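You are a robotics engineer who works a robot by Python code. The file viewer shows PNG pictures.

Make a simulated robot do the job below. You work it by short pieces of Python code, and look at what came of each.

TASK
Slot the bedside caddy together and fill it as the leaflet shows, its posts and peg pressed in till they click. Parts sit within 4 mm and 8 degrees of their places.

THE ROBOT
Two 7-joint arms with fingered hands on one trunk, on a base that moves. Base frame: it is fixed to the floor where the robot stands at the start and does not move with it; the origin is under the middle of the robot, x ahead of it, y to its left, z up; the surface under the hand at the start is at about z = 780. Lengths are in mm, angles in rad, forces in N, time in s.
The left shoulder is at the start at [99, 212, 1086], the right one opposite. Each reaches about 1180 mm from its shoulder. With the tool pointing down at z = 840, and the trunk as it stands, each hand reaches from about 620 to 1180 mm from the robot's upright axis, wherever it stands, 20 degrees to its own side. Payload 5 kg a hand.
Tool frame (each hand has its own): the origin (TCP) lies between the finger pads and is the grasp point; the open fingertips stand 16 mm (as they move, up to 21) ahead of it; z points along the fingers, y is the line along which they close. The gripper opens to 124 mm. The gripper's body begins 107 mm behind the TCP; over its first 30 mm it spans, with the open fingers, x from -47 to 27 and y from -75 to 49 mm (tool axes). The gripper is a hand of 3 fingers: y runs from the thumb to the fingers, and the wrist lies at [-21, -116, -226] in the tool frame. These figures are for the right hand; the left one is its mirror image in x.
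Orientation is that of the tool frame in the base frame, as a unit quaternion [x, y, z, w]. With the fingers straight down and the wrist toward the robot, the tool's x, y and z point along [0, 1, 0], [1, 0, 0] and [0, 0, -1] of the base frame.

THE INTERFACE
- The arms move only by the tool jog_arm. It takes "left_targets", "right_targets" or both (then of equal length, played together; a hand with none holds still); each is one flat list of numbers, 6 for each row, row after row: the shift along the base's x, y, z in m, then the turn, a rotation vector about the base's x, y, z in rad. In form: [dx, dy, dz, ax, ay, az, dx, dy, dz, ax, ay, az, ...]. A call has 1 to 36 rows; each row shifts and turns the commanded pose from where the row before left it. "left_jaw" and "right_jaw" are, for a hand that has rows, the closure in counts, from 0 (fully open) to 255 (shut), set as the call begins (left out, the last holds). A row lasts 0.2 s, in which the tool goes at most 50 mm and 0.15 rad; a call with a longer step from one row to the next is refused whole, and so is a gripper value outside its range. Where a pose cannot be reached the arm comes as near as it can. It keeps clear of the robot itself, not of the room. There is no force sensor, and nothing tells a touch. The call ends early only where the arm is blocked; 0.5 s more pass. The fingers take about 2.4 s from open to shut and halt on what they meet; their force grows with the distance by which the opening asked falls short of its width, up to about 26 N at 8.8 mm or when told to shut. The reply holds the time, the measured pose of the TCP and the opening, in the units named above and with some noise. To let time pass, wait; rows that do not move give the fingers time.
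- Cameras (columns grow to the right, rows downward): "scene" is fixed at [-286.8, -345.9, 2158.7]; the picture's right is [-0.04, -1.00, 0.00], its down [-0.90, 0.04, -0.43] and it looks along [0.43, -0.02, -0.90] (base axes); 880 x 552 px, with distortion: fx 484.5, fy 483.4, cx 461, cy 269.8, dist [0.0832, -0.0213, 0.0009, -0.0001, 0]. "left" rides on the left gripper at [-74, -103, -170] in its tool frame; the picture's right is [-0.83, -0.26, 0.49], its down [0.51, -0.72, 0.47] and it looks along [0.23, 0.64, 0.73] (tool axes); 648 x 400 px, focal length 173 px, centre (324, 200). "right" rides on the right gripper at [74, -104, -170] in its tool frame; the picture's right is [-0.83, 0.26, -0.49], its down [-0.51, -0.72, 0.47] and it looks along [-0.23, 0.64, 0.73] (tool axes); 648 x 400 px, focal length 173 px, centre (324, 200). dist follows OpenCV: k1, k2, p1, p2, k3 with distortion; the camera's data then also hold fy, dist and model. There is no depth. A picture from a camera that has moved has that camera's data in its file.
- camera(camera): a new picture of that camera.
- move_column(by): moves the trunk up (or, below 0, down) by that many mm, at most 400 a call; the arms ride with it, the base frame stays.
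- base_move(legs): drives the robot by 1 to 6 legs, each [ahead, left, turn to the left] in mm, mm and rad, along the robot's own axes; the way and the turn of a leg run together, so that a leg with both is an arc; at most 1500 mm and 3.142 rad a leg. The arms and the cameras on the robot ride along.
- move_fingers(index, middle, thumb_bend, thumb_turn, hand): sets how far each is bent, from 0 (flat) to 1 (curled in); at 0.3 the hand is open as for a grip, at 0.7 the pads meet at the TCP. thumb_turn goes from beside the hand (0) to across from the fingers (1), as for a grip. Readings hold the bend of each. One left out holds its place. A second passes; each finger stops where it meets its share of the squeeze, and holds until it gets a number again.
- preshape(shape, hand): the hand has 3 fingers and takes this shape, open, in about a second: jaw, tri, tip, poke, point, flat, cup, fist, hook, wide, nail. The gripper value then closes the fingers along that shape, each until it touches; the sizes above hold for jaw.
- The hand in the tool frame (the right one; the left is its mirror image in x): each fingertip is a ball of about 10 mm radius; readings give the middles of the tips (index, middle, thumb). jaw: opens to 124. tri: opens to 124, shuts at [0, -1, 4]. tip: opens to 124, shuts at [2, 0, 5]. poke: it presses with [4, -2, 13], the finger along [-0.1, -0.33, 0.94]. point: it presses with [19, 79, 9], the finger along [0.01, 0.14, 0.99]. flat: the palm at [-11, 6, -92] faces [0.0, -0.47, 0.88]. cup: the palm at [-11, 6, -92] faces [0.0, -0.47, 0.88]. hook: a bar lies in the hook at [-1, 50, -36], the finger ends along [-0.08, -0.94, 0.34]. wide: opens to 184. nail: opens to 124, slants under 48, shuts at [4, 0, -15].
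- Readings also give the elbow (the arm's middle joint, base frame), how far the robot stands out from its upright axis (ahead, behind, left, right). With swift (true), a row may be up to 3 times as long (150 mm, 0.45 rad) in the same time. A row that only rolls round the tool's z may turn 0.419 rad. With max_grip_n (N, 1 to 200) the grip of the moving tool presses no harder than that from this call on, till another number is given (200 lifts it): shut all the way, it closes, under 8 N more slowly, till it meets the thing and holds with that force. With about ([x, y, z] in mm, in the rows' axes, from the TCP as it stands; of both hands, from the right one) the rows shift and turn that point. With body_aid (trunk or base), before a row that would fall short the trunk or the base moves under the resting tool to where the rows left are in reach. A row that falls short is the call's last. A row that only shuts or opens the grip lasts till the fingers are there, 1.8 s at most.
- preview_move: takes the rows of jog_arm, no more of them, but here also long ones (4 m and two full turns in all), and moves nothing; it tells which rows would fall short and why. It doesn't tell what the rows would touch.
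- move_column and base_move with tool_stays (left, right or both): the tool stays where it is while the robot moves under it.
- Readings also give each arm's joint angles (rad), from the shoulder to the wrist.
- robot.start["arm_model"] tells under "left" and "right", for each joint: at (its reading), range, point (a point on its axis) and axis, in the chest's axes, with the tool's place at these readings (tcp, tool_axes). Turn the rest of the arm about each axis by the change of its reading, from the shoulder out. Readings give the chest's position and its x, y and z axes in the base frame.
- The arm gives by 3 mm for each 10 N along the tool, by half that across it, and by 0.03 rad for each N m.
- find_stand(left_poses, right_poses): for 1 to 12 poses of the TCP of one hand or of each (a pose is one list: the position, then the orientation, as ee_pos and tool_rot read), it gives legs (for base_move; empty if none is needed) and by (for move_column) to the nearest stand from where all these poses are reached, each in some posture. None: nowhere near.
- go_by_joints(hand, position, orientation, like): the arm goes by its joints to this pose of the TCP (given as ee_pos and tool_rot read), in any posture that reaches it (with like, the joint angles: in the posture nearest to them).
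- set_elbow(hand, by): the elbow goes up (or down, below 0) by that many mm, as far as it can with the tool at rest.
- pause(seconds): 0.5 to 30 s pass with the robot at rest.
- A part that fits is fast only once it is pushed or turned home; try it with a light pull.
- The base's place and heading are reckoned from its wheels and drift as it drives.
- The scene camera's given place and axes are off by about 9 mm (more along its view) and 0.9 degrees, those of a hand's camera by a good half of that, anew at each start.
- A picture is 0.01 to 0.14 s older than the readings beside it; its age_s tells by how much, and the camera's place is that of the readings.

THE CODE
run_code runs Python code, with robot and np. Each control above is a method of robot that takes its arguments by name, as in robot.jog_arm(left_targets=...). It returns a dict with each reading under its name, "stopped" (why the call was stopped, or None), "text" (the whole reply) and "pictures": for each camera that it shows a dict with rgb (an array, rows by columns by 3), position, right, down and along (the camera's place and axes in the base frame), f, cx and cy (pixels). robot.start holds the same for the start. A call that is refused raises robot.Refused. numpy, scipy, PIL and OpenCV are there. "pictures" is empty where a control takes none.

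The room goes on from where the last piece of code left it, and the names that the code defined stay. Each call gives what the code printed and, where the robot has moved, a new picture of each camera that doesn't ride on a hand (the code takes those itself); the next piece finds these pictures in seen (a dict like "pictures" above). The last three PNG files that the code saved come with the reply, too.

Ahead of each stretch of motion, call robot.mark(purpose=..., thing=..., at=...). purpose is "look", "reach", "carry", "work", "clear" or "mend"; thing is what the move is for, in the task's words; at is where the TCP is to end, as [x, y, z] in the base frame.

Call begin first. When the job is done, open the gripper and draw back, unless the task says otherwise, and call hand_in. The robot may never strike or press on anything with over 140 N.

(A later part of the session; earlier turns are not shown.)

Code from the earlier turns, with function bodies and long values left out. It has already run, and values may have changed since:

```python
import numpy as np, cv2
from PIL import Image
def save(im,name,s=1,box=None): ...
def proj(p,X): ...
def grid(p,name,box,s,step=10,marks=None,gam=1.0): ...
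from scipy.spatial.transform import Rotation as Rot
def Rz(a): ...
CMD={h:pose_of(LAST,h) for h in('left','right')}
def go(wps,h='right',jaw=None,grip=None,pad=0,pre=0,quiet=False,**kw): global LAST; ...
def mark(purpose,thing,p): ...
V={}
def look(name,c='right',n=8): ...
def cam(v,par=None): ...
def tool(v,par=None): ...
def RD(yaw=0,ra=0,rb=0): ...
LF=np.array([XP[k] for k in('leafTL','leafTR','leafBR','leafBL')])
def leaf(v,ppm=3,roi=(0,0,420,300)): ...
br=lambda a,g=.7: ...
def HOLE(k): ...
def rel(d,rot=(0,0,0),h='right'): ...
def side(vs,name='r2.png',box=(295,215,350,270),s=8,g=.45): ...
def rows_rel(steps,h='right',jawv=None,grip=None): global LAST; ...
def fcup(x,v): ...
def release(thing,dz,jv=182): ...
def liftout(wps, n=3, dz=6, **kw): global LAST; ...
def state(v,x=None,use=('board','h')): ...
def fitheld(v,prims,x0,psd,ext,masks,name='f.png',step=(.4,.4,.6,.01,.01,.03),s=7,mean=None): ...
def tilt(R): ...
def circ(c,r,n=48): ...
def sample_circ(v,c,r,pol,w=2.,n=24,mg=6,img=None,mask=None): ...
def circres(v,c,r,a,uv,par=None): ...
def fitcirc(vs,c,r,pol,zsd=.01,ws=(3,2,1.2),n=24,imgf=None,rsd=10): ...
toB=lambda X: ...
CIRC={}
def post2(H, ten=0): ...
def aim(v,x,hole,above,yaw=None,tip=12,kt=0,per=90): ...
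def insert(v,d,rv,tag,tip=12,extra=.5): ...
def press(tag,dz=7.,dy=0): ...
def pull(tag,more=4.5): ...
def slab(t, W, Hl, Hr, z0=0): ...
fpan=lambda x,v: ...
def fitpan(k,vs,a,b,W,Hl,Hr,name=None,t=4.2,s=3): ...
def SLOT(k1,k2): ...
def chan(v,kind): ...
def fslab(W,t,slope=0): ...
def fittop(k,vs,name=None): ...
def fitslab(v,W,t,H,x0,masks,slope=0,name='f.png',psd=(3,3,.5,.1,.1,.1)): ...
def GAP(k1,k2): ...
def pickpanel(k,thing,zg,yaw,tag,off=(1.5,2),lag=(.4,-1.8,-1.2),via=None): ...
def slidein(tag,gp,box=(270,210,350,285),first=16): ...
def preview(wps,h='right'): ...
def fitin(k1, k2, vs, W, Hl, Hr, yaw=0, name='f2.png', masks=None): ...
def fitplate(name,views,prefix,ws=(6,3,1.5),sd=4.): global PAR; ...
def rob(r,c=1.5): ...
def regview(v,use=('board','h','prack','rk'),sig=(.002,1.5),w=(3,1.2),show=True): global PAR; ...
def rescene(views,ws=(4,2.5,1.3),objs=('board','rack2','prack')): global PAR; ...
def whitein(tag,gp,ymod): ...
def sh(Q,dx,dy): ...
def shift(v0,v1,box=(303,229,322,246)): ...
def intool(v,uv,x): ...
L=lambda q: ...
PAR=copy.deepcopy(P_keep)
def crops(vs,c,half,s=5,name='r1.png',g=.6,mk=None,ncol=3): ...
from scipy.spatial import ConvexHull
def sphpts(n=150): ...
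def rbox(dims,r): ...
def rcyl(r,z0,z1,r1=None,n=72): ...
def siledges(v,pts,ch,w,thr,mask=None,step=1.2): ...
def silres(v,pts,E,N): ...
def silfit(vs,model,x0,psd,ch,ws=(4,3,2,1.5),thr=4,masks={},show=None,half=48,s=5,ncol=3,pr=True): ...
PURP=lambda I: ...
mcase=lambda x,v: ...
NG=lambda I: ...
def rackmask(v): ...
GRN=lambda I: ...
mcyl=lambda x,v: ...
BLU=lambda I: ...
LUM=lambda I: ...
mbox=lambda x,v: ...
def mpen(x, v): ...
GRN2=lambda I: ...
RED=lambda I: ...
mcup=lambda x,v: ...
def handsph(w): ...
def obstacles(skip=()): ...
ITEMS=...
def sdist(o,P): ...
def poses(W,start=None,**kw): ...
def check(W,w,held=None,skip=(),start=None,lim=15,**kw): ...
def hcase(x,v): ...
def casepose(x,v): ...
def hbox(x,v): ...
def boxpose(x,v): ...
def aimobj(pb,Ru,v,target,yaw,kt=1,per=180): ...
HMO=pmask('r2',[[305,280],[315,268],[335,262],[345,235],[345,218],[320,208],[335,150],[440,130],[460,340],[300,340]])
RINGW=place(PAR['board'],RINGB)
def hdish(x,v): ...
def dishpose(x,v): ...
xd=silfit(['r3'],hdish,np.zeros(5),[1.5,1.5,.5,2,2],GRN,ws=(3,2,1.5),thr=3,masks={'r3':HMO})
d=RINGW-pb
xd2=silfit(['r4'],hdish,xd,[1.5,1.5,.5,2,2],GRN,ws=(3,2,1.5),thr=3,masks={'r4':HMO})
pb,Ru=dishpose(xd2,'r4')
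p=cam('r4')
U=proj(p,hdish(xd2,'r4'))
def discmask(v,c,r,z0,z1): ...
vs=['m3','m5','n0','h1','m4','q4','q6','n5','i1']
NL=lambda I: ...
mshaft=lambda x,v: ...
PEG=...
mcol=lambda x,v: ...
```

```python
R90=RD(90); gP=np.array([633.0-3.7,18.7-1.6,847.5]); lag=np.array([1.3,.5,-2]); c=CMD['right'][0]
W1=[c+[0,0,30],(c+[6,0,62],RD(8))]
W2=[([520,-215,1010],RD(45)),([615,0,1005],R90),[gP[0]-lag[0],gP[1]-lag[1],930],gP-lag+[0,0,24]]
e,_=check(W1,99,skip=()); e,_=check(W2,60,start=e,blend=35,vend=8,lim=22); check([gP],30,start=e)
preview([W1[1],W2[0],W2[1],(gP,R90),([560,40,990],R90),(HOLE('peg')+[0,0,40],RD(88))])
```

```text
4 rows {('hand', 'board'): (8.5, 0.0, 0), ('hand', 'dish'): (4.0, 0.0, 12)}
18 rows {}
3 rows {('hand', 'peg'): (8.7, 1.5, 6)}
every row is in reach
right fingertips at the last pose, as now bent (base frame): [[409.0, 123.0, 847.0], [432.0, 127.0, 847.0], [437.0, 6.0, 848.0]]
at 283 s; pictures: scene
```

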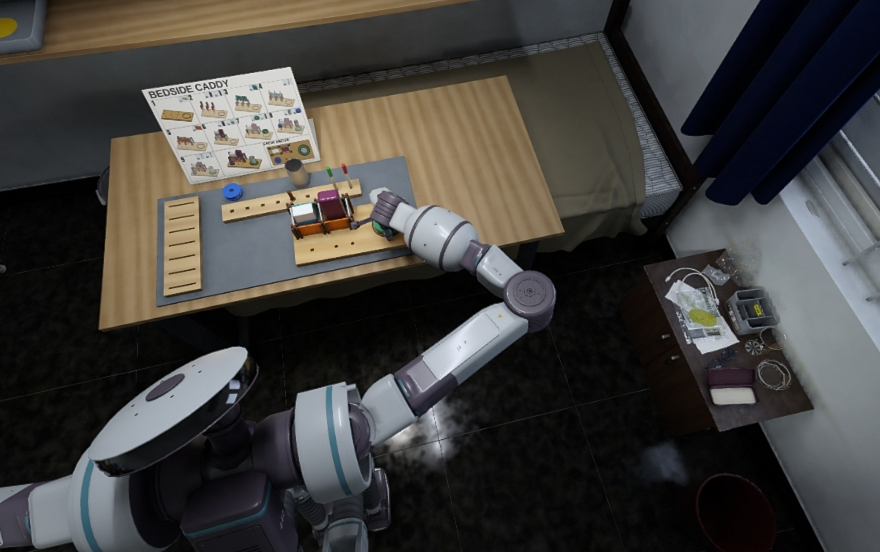

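```python
r=go(W1); look('r6'); regview('r6',use=('board','h','rk','prack'))
mark('reach','peg',gP)
r=go(W2,jaw=200,grip=6,blend=35,vend=8,pad=1); state('s1',use=('board','h','rk','prack')); print(gP-tool('s1')[0])
p=cam('s1'); U=proj(p,mshaft(np.r_[633,18.7,852.7,0,0,5.5],0)); Hh=U[ConvexHull(U).vertices]
grid(V['s1'],'r1.png',(270,195,370,295),8,marks=[np.r_[Hh,Hh[:1]]],gam=.55)
dd=silfit(['r6'],lambda x,v:rcyl(42.7,813.5,836.9)+[x[0],x[1],0],RINGW[:2],[5,5],GRN,ws=(3,2,1.5),thr=3,masks={'r6':HMO},show='r2.png',half=60,s=5); print(RINGW)
```

```text
t=284.2 stop=None pos [ 474.3 -257.2  894.7] dev [-1.5 -2.5 -2. ] rot dev [0.0, 0.0, 0.13] open 99.1 tips [[8.2, 59.4, 4.6], [-15.1, 59.2, 5.6], [-0.1, -60.9, 3.6]]
r6 view corr [0.04, 0.01, -0.03] [0.28, 2.94, 0.26] n 233 res 0.09
t=288.2 stop=None pos [625.8  14.6 871.8] dev [-2.2 -2.  -1.7] rot dev [-0.1, 0.13, -0.02] open 26.9 tips [[8.0, 23.0, 4.3], [-14.7, 22.8, 5.7], [-0.6, -24.9, 4.5]]
s1 tool [627.3, 17.86, 871.9] lag [-0.7, 1.26, -1.6] rot [ 0.1 -0.  89.8] part [627.71, 14.3, 822.81]
[  2.   -0.8 -24.4]
fit [468.373, -257.27] sd [0.07, 0.09] [('r6', 96, 0.29)]
[ 468.3 -257.9  813.5]
at 288 s; pictures: scene, r1.png, r2.png
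```

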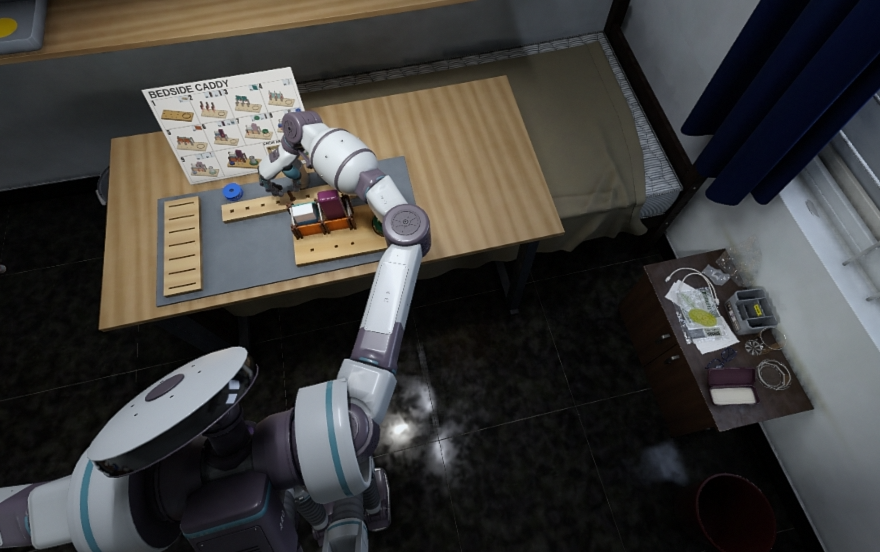

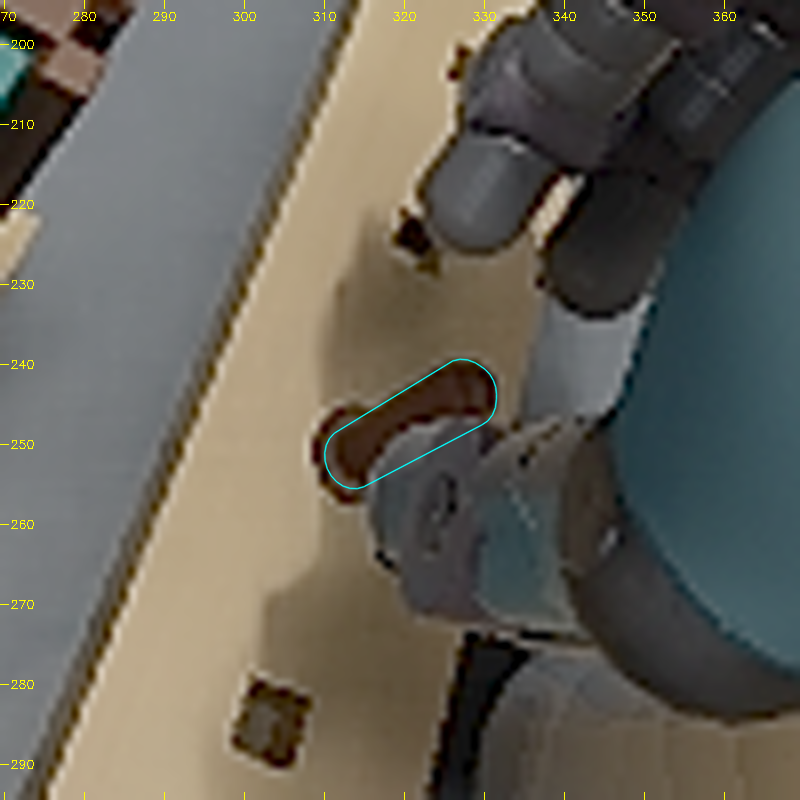

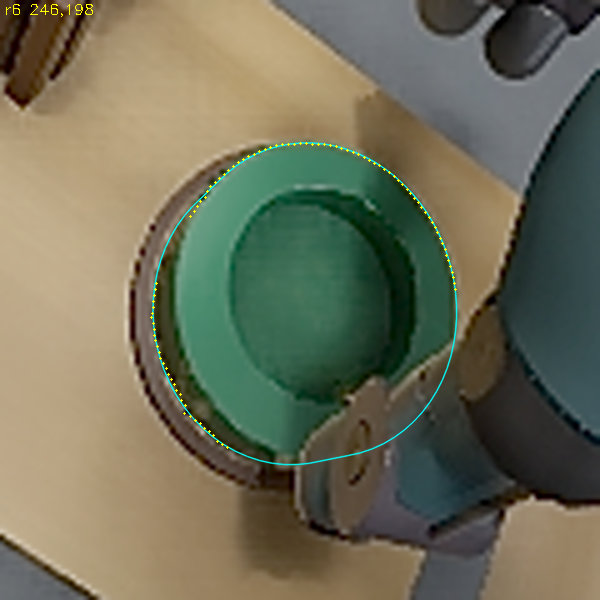

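```python
r=go([rel([1,-.8,-24.2])],vmax=11,acc=6,pad=1); state('s2',use=('board','h','rk','prack')); e=gP-tool('s2')[0]; print(e)
p=cam('s2'); U=proj(p,mshaft(np.r_[633,18.7,852.7,0,0,5.5],0)); Hh=U[ConvexHull(U).vertices]
grid(V['s2'],'r1.png',(290,205,360,280),10,marks=[np.r_[Hh,Hh[:1]]],gam=.55)
```

```text
t=289.6 stop=None pos [626.7  13.5 848.1] dev [-2.3 -2.3 -1.2] rot dev [0.01, 0.11, -0.02] open 26.9 tips [[8.0, 23.0, 4.3], [-14.7, 22.8, 5.7], [-0.6, -24.9, 4.5]]
s2 tool [629.04, 16.42, 847.36] lag [0.04, 0.62, -1.94] rot [ 0.1 -0.  89.8] part [629.45, 12.85, 798.27]
[0.3 0.7 0.1]
at 290 s; pictures: scene, r1.png
```

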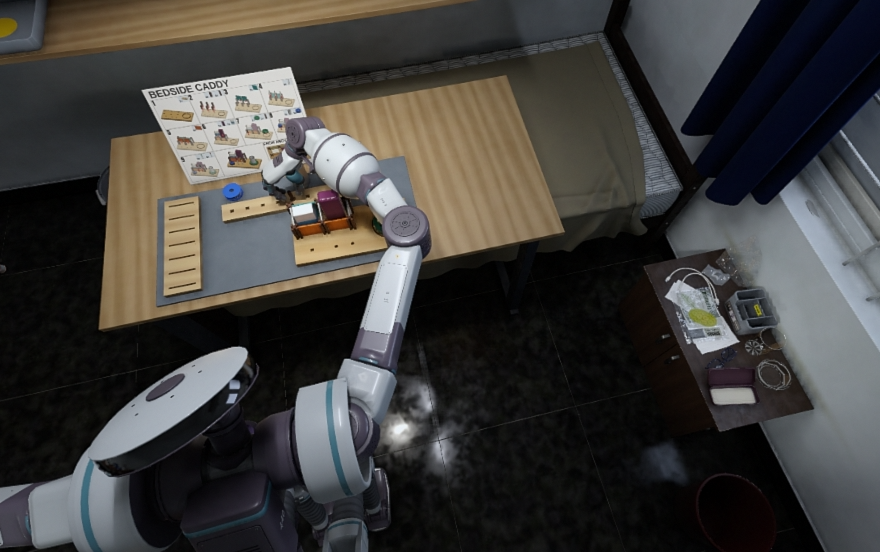

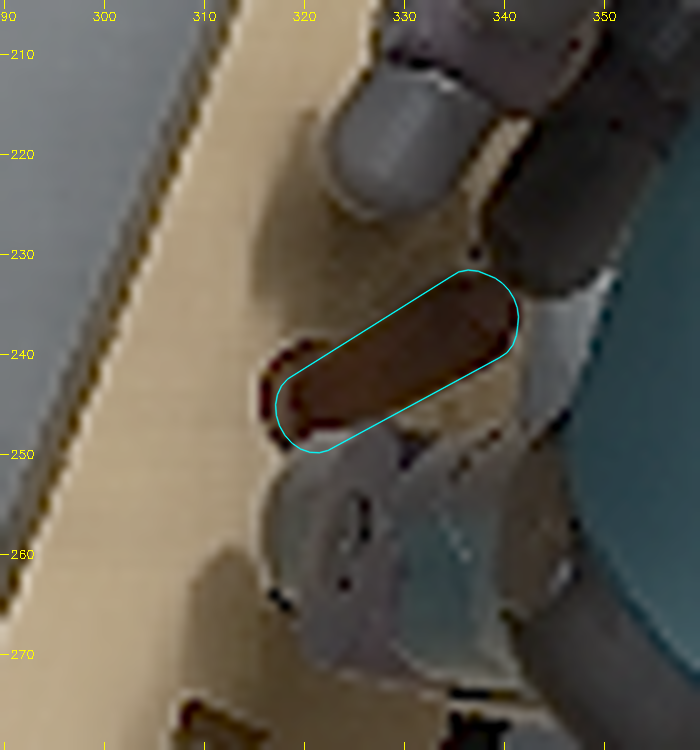

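```python
rows_rel([[0,0,0]]*5,jawv=255,grip=7); state('s3',use=('board','h','rk','prack'))
p=cam('s3'); U=proj(p,mshaft(np.r_[633,18.7,852.7,0,0,5.5],0)); Hh=U[ConvexHull(U).vertices]
grid(V['s3'],'r1.png',(290,205,360,280),10,marks=[np.r_[Hh,Hh[:1]]],gam=.45)
side(['s2','s3'],box=(300,210,355,270),s=10,g=.4)
```

```text
t=291.5 stop=None pos [626.7  13.8 848. ] dev [-2.3 -2.  -1.3] rot dev [0.01, 0.11, -0.02] open 2.6 tips [[8.9, 6.1, 3.4], [-16.3, 10.5, 4.9], [0.1, -12.2, 3.0]]
s3 tool [629.13, 16.68, 847.29] lag [0.13, 0.88, -2.01] rot [ 0.1 -0.  89.9] part [629.55, 13.12, 798.21]
at 292 s; pictures: scene, r1.png, r2.png
```

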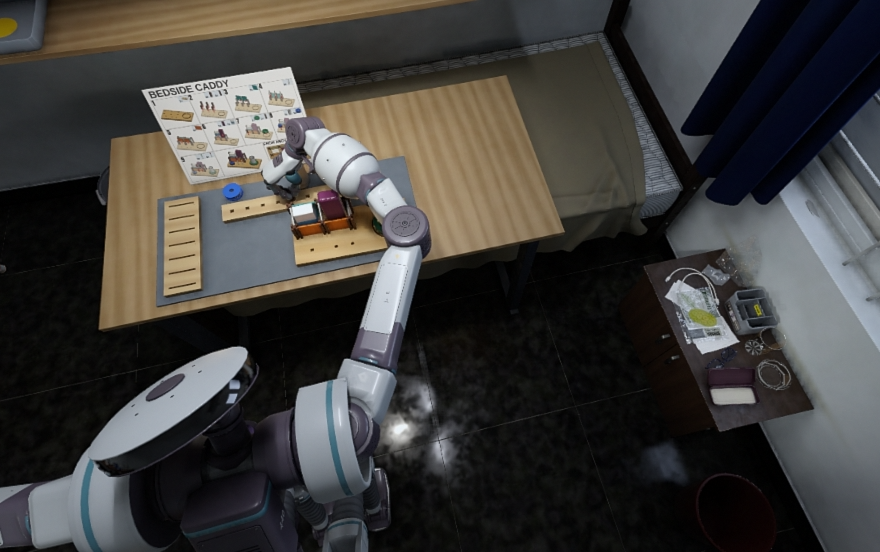

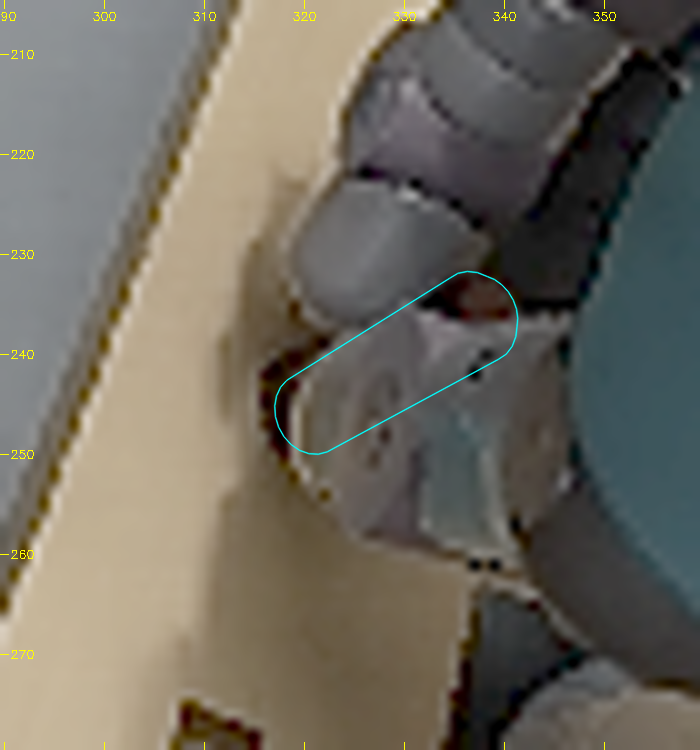

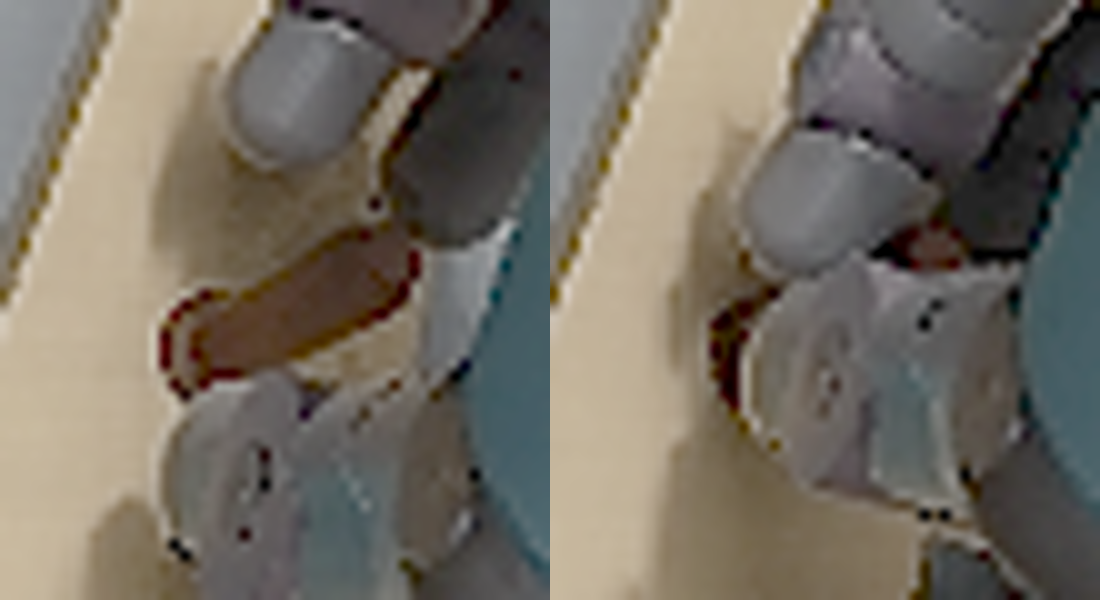

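```python
P_,Rt=tool('s3'); XP0=Rt.T@(np.array([633.,18.6,808.9])-P_); RP0=Rt.T@Rz(PAR['rack2'][3]); print(XP0)
HP=np.array([[*(XP0+[0,0,z]),r_] for z,r_ in((8,5),(-1,9),(-20,5.5))]); c=CMD['right'][0]; lag=np.array([1,1,-1.8])
RH=RD(90+np.degrees(PAR['board'][3]-PAR['rack2'][3])+.15); pP=HOLE('peg')-RH@XP0; print(pP)
W=[[c[0],c[1]+1,893],[545,72,925],([445,40,910],RH),pP-lag+[0,2,36],pP-lag+[0,0,19]]
e,_=check(W,6,held=HP,skip=('peg',),blend=30,vend=7,lim=25); check([pP],25,skip=('peg',),start=e,lim=25)
mark('carry','peg',pP)
liftout(W,blend=30,vend=7); state('s4',use=('board','h','rk','prack'))
def hpeg(x,v):
    P_,Rt=tool(v); return (rcyl(8.7,0,3)@RP0.T+XP0+x[:3])@Rt.T+P_
p=cam('s4'); U=proj(p,hpeg(np.zeros(3),'s4')); Hh=U[ConvexHull(U).vertices]
P_,Rt=tool('s4'); sq=lambda w,z:np.array([[1,1,0],[1,-1,0],[-1,-1,0],[-1,1,0],[1,1,0]])*w+[0,0,z]
grid(V['s4'],'r1.png',(295,220,345,270),14,marks=[np.r_[Hh,Hh[:1]],proj(p,(sq(3.9,-12)@RP0.T+XP0)@Rt.T+P_),proj(p,HOLE('peg')+sq(4.5,0)@Rz(PAR['board'][3]).T)],gam=.45)
side(['s3','s4'],box=(300,215,350,270),s=12,g=.4)
```

```text
[-3.9  1.9 38.4]
[427.7 -18.8 851.9]
12 rows {('hand', 'BL'): (16.9, 3.5, 12), ('hand', 'box'): (20.8, 6.0, 13), ('hand', 'FL'): (21.1, 11.8, 7), ('held', 'rack'): (-8.3, 0.0, 0), ('held', 'mat'): (10.2, 0.0, 0), ('held', 'table'): (18.7, 0.0, 0), ('held', 'FL'): (15.9, 6.5, 1), ('held', 'board'): (7.8, 11.8, 0)}
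2 rows {('hand', 'FL'): (16.9, 1.8, 8), ('hand', 'case'): (23.1, 1.8, 20), ('hand', 'board'): (22.9, 1.8, 0)}
t=294.9 stop=None pos [427.  -23.1 869.9] dev [ 0.2 -3.3 -2.8] rot dev [-0.21, 0.14, 0.16] open 0.1 tips [[7.9, 4.8, 5.0], [-14.2, 9.3, 4.6], [0.1, -12.2, 3.0]]
s4 tool [427.92, -18.33, 871.09] lag [1.2, 1.42, -1.57] rot [-0.2  0.1 88. ] part [428.32, -22.21, 822.03]
at 295 s; pictures: scene, r1.png, r2.png
```

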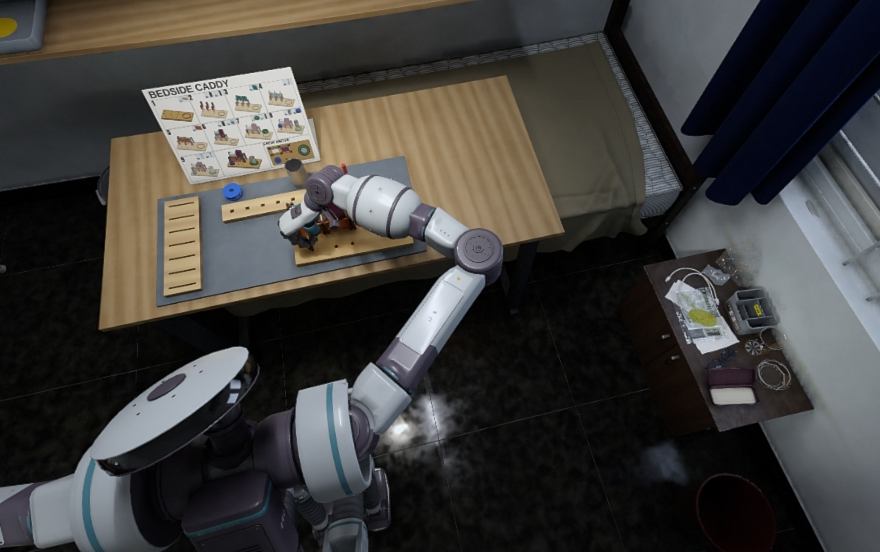

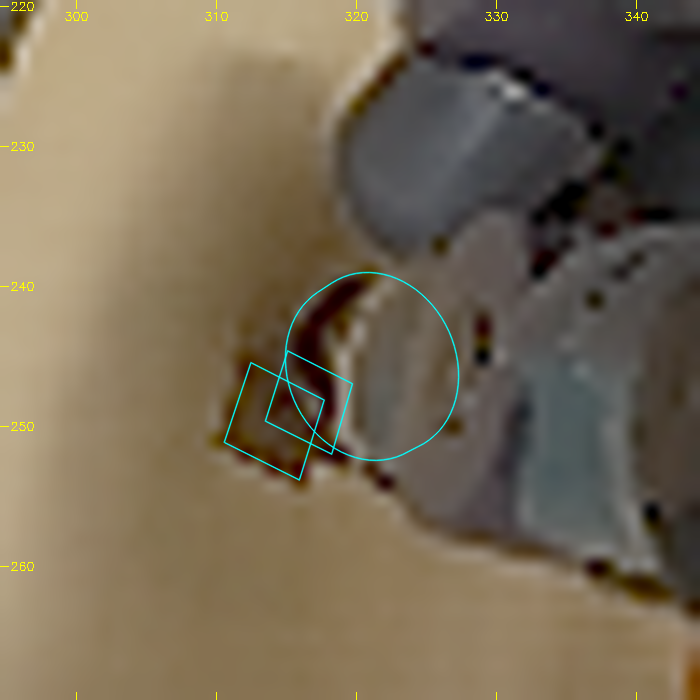

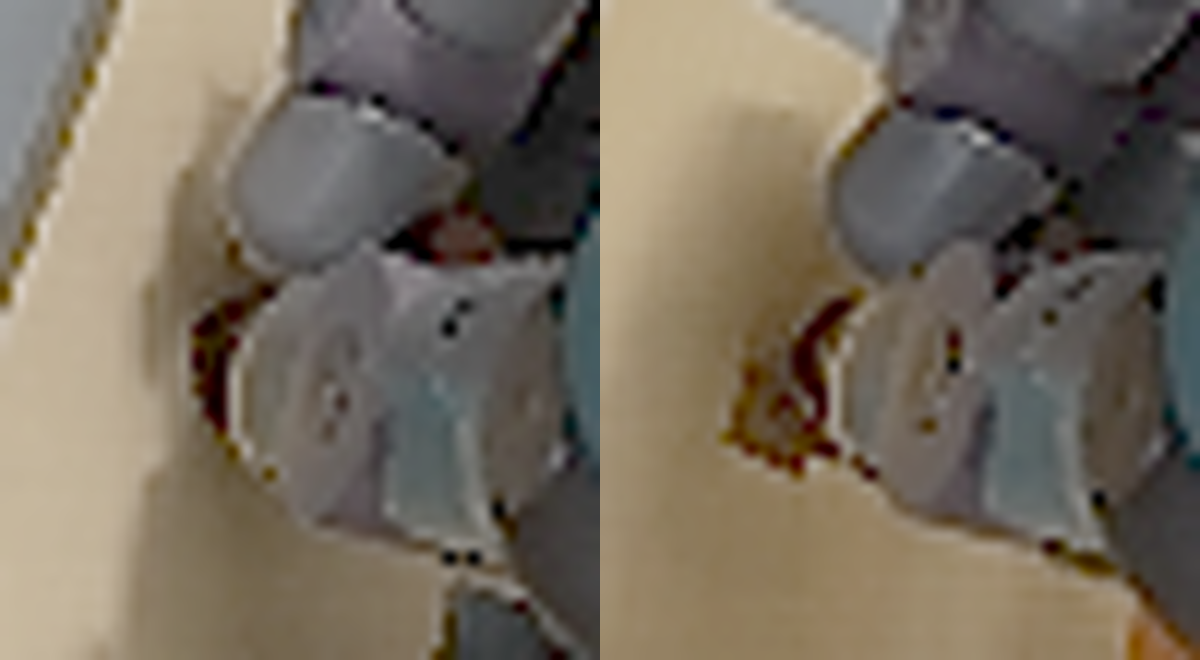

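```python
look('s4h',n=40); PAR['n_s4h']=PAR['n_s4'].copy(); regview('s4h',use=('board','h','rk','prack'))
PM=np.ones((400,648),np.uint8); PM[238:250,308:320]=0
for v in('s3','s4h'):
    m=PM.copy()
    if v=='s4h': m[246:]=1
    silfit([v],hpeg,[0,0,0],[2,2,.01],NL,ws=(1.5,1.2),thr=5,masks={v:m})
look('Ss4','scene',20); p=cam('Ss4'); P_,Rt=tool('s4h')
mk=[proj(p,(rcyl(8.7,0,0)[:73]@RP0.T+XP0)@Rt.T+P_),proj(p,(sq(3.9,-12)@RP0.T+XP0)@Rt.T+P_),proj(p,HOLE('peg')+sq(4.5,0)),proj(p,HOLE('red')),proj(p,HOLE('green'))]
grid(V['Ss4'],'r1.png',(295,225,360,265),16,marks=mk,gam=.5)
a=V['s4h']['rgb'][232:260,304:332].astype(float); a=np.clip(a/110,0,1)**.7*255
Image.fromarray(np.hstack([cv2.resize(a.astype(np.uint8),None,fx=22,fy=22,interpolation=cv2.INTER_CUBIC),cv2.resize(a.astype(np.uint8),None,fx=22,fy=22,interpolation=cv2.INTER_NEAREST)])).save('r2.png')
save(br(V['Ss4']['rgb'],.5),'r3.png',20,(295,228,335,260))
```

```text
s4h view corr [-0.01, -0.14, -0.19] [0.59, 4.52, 0.54] n 92 res 0.1
fit [-0.416, 0.766, -0.0] sd [0.17, 0.28, 0.01] [('s3', 11, 0.24)]
fit [-0.801, 0.386, -0.0] sd [0.22, 0.48, 0.01] [('s4h', 7, 0.18)]
at 295 s; pictures: r1.png, r2.png, r3.png
```

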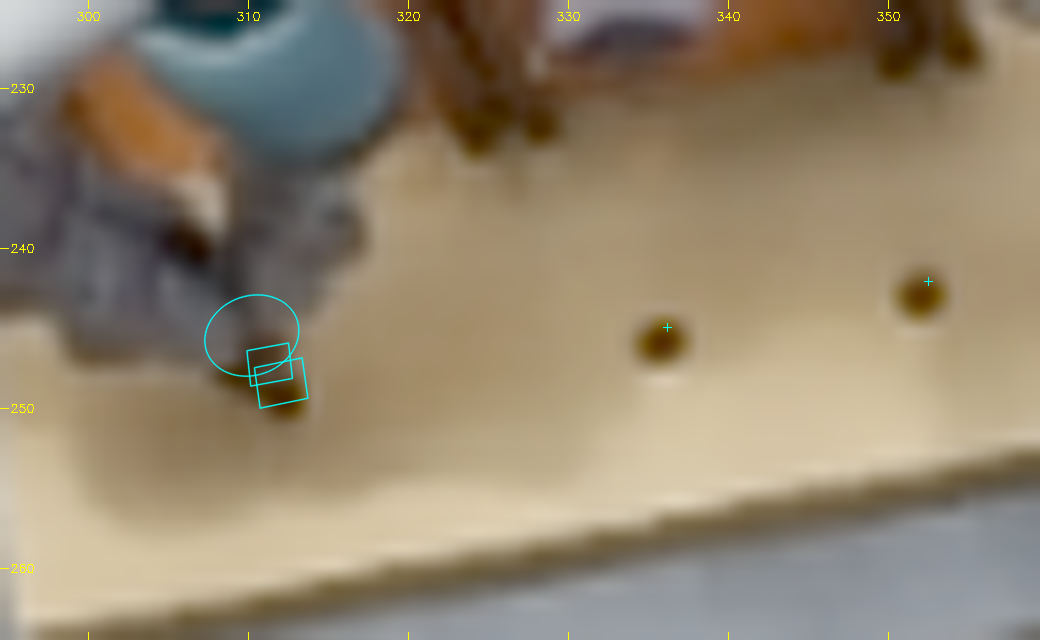

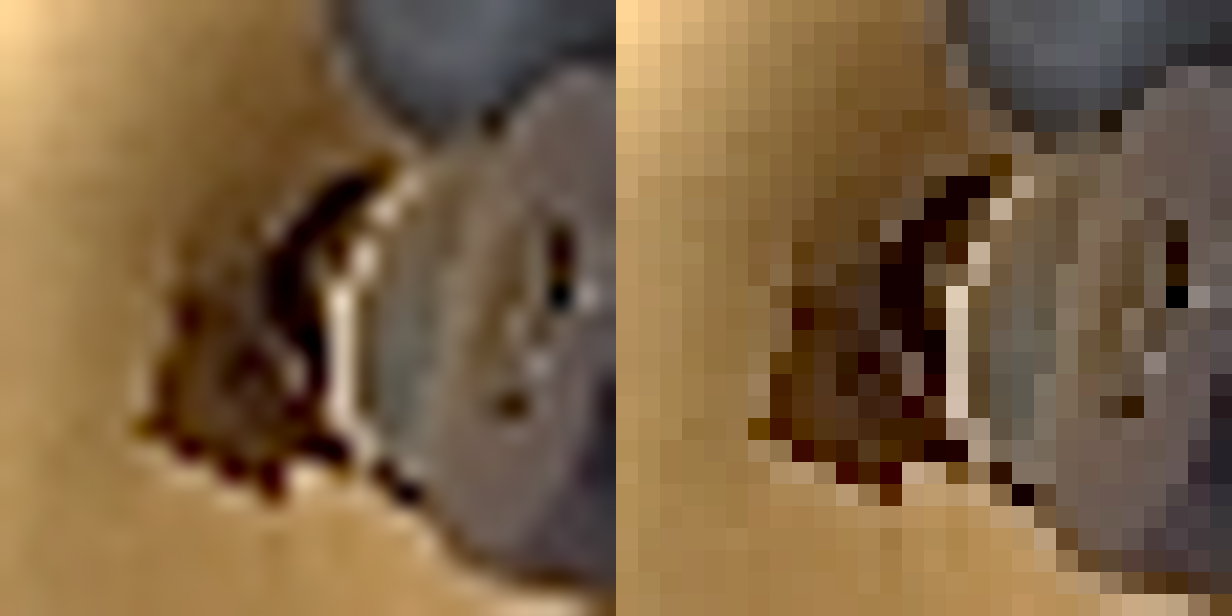

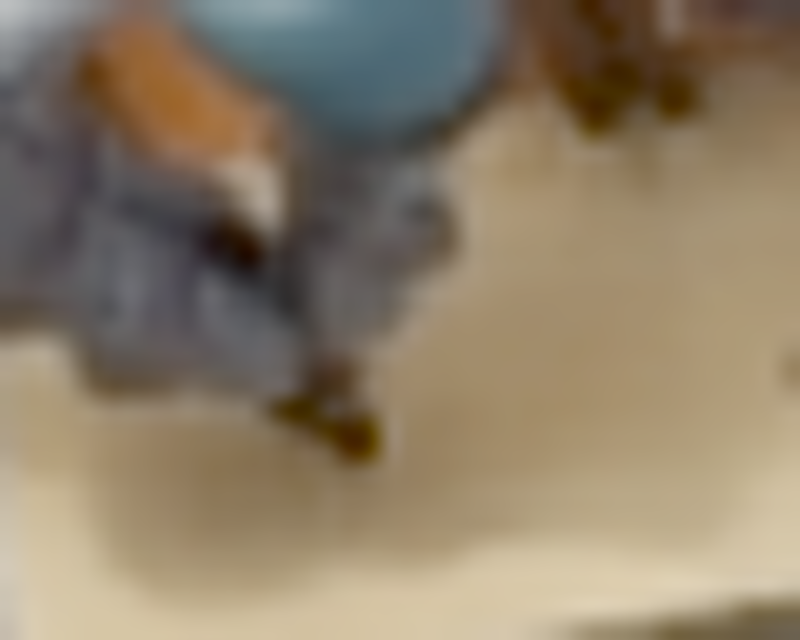

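```python
XP1=XP0+[-.5,0,0]
def pegpos(v,X=None): P_,Rt=tool(v); return P_+Rt@(XP1 if X is None else X)
d=HOLE('peg')-pegpos('s4h'); print(d)
rows_rel([[d[0],d[1],-2],[0,0,-3],[0,0,-2],[0,0,-2],[0,0,-3],[0,0,0]]); state('s5',use=('board','h','rk','prack')); print(HOLE('peg')-pegpos('s5'))
m=PM.copy(); m[246:]=1; silfit(['s5'],hpeg,[0,0,0],[2,2,.01],NL,ws=(1.5,1.2),thr=5,masks={'s5':m})
side(['s4h','s5'],box=(300,215,350,270),s=12,g=.4)
```

```text
[ -0.7  -0.2 -19.2]
t=296.3 stop=None pos [425.8 -24.1 861.5] dev [-0.1 -4.1  0.8] rot dev [-0.23, 0.03, 0.16] open 0.7 tips [[7.7, 5.3, 3.7], [-16.3, 9.3, 5.2], [0.1, -12.2, 3.0]]
s5 tool [426.89, -18.9, 860.42] lag [0.91, 1.09, -0.24] rot [-0.2  0.1 87.9] part [427.32, -22.73, 811.35]
[ 0.3  0.3 -8.6]
fit [-1.687, 1.506, -0.0] sd [0.28, 0.59, 0.01] [('s5', 7, 0.13)]
at 296 s; pictures: scene, r2.png
```

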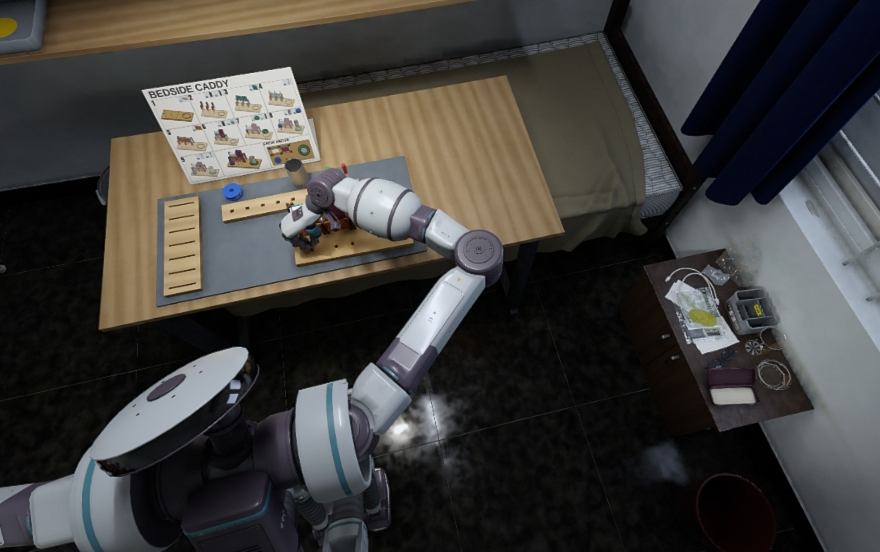

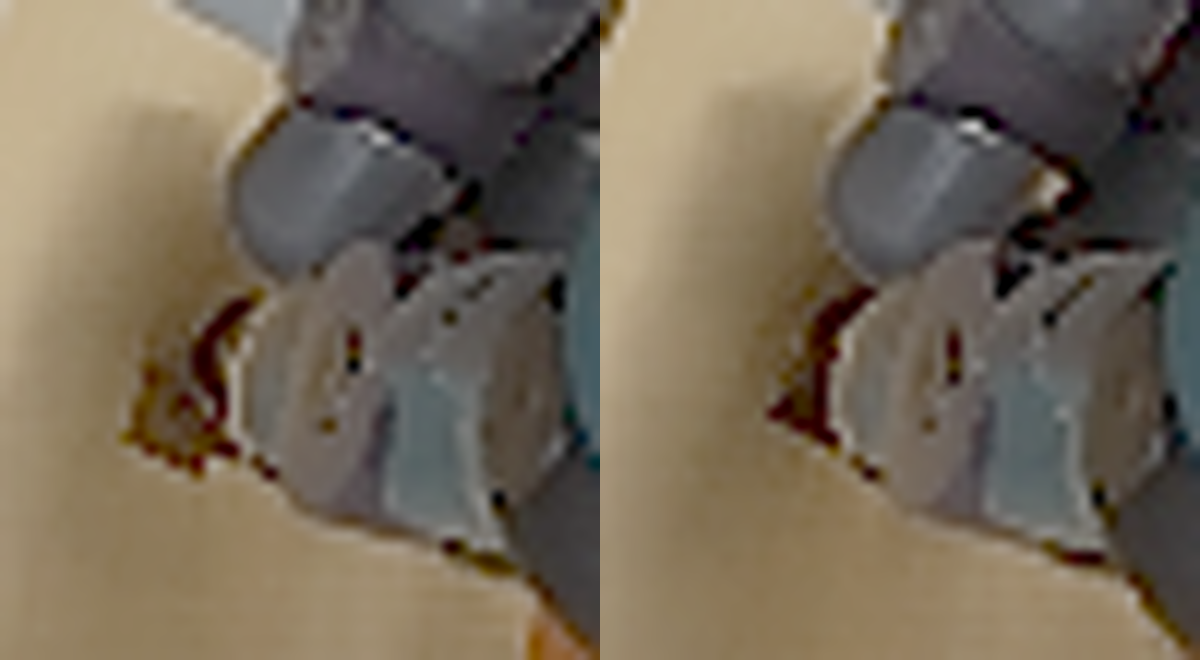

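```python
look('s5h',n=40); PAR['n_s5h']=PAR['n_s5'].copy(); regview('s5h',use=('board','h','rk','prack'))
def zoom(v,box,s,mk=(),top=110):
    a=V[v]['rgb'][box[1]:box[3],box[0]:box[2]].astype(float); a=(np.clip(a/top,0,1)**.6*255).astype(np.uint8); a=cv2.resize(a,None,fx=s,fy=s,interpolation=cv2.INTER_CUBIC).copy()
    for m,col in mk: cv2.polylines(a,[np.round(((proj(cam(v),m)-box[:2]+.5)*s-.5)*16).astype(np.int32)],False,col,1,cv2.LINE_AA,4)
    return a
T=[]
for v,up in(('s4h',0),('s5h',2.3)):
    c0=pegpos(v)+[0,0,up]; Rb=Rz(PAR['board'][3]); b_=(306,236,326,258)
    mk=[(HOLE('peg')+sq(4.5,0)@Rb.T,(0,255,255)),(c0+rcyl(8.5,0,0)[:73],(255,255,0)),(c0+sq(3.9,-11.5)@Rb.T,(255,0,255))]
    T.append(np.hstack([zoom(v,b_,24),zoom(v,b_,24,mk)]))
Image.fromarray(np.vstack(T)).save('r1.png')
Image.fromarray(np.hstack([leaf('m3',6,(200,100,330,200)),leaf('q1',6,(200,100,330,200))])).save('r2.png')
crops(['s4h'],[633,18.7,809],12,s=20,name='r3.png',ncol=1,mk=[np.array([633,18.7,808.9])+sq(4.5,0)])
```

```text
s5h view corr [-0.0, -0.12, -0.04] [0.85, 4.85, -0.07] n 91 res 0.12
at 296 s; pictures: r1.png, r2.png, r3.png
```

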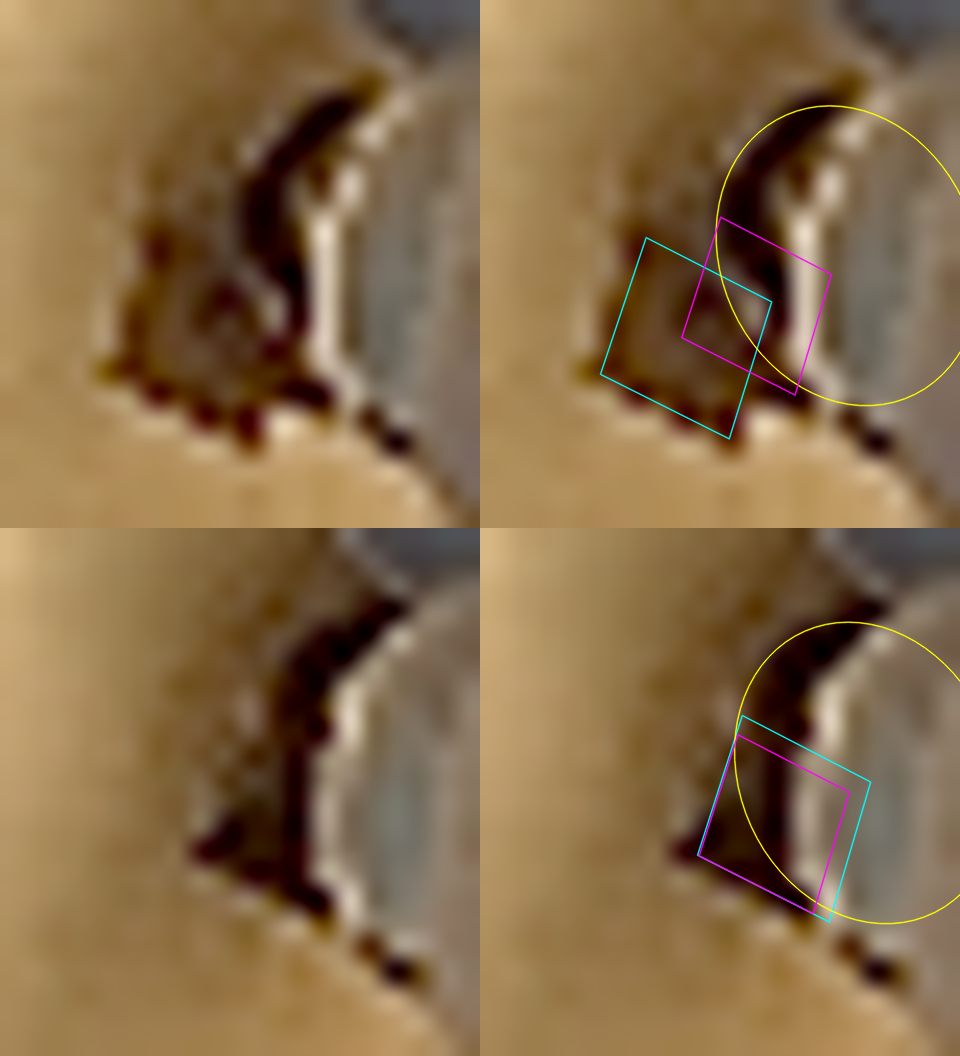

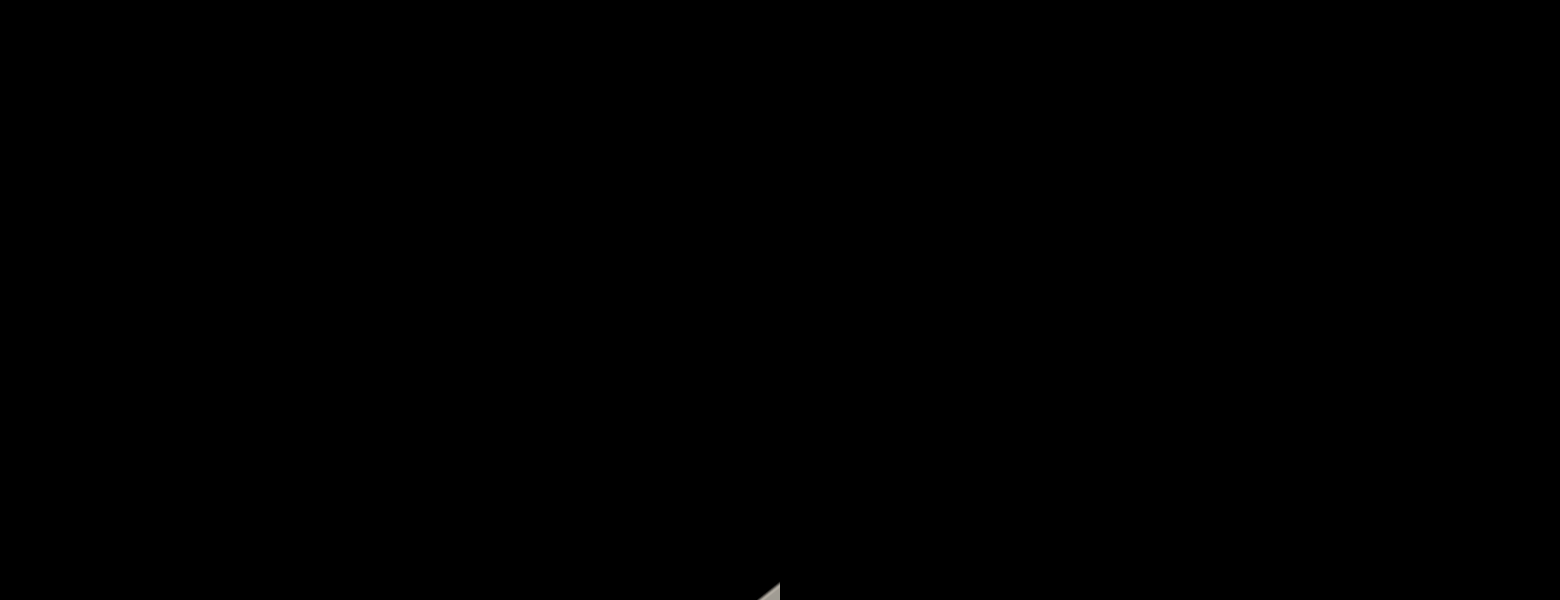

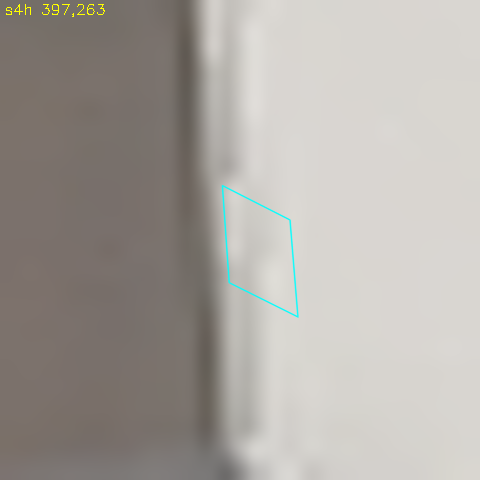

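```python
T=[];T2=[]
for v in('s2','s3','s4h','s5h'):
    c0=pegpos(v); b_=(326,224,346,244)
    T.append(zoom(v,b_,18,top=100)); T2.append(zoom(v,b_,18,[(c0+rcyl(4.3,43.8,43.8)[:73],(255,255,0))],top=100))
Image.fromarray(np.vstack([np.hstack(T),np.hstack(T2)])).save('r1.png')
for v in ['c1','d1','q1','p1','p4','R1','a2']:
    print(v,proj(cam(v),LF).round().tolist())
```

```text
c1 [[268.0, -73.0], [427.0, 77.0], [354.0, 178.0], [214.0, 89.0]]
d1 [[263.0, -100.0], [474.0, 107.0], [371.0, 225.0], [193.0, 122.0]]
q1 [[611.0, 254.0], [-261.0, -778.0], [270.0, 996.0], [361.0, 253.0]]
p1 [[116.0, 102.0], [233.0, 25.0], [278.0, 210.0], [163.0, 214.0]]
p4 [[100.0, 74.0], [262.0, 38.0], [281.0, 217.0], [145.0, 202.0]]
R1 [[295.0, 2.0], [409.0, 102.0], [353.0, 177.0], [249.0, 109.0]]
a2 [[292.0, -44.0], [477.0, 131.0], [379.0, 236.0], [218.0, 143.0]]
at 296 s; pictures: r1.png
```

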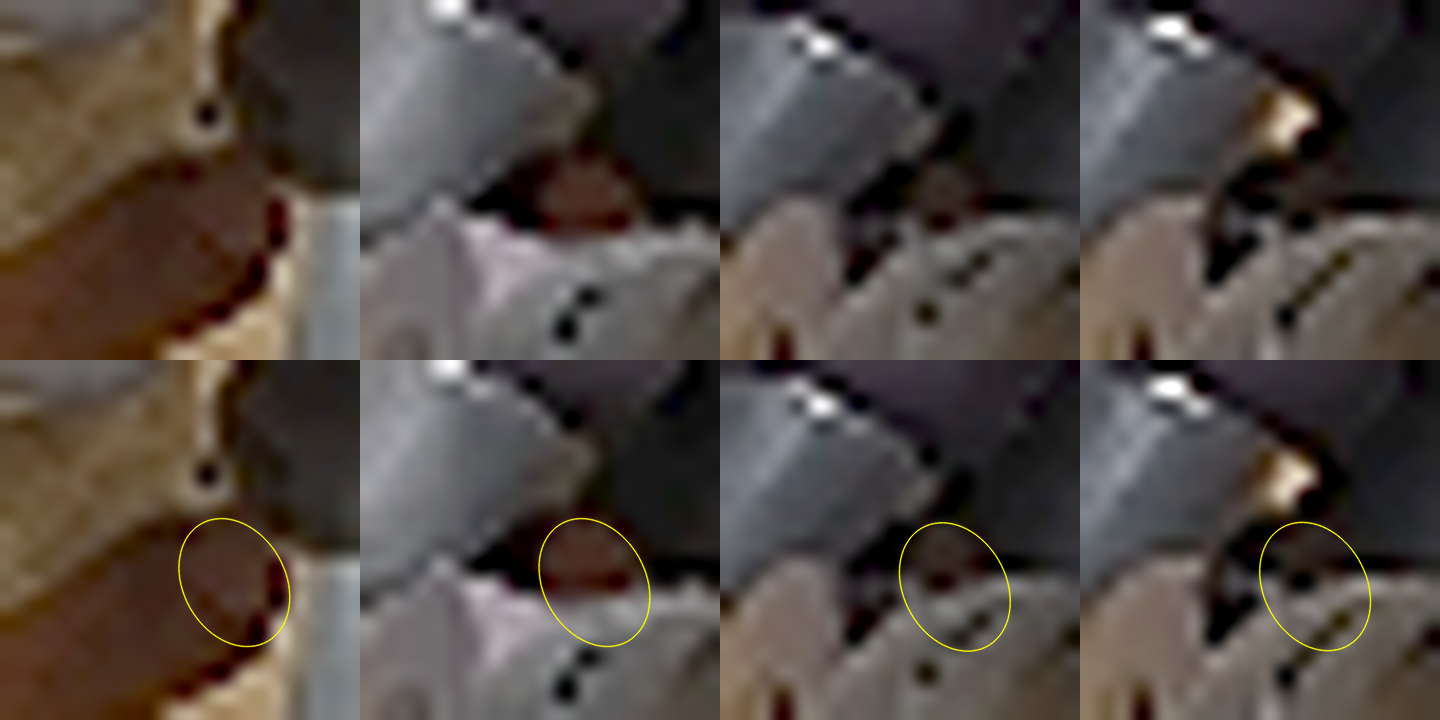

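```python
def twist(degs,dz=0.,X=None,dxy=None):
    R=CMD['right'][1].copy(); X=XP1 if X is None else X; st=[]
    for i,a in enumerate(degs):
        R2=Rz(np.radians(a))@R; d=R@X-R2@X; e=dxy[i] if dxy else (0,0); st.append([d[0]+e[0],d[1]+e[1],dz,0,0,a]); R=R2
    return rows_rel(st+[[0,0,0]])
mark('mend','peg',CMD['right'][0]+[0,0,-2])
twist([-3,-4,-4,-4],dz=-.25); state('s6',use=('board','h','rk','prack')); print(HOLE('peg')-pegpos('s6'))
m=PM.copy(); m[246:]=1; silfit(['s6'],hpeg,[0,0,0],[2,2,.01],NL,ws=(1.5,1.2),thr=5,masks={'s6':m})
side(['s5h','s6'],box=(300,215,350,270),s=12,g=.4)
```

```text
t=297.5 stop=None pos [426.4 -21.7 860.5] dev [ 0.7 -2.9  0.8] rot dev [-0.14, -0.08, 0.13] open 0.9 tips [[8.6, 4.5, 4.1], [-16.3, 9.3, 5.2], [-1.0, -11.8, 3.0]]
s6 tool [427.6, -17.27, 859.48] lag [1.9, 1.51, -0.18] rot [-0. -0. 73.] part [427.01, -20.91, 810.4]
[-0.7 -0.2 -7.6]
fit [-1.496, 1.546, -0.0] sd [0.26, 0.55, 0.01] [('s6', 7, 0.39)]
at 298 s; pictures: scene, r2.png
```

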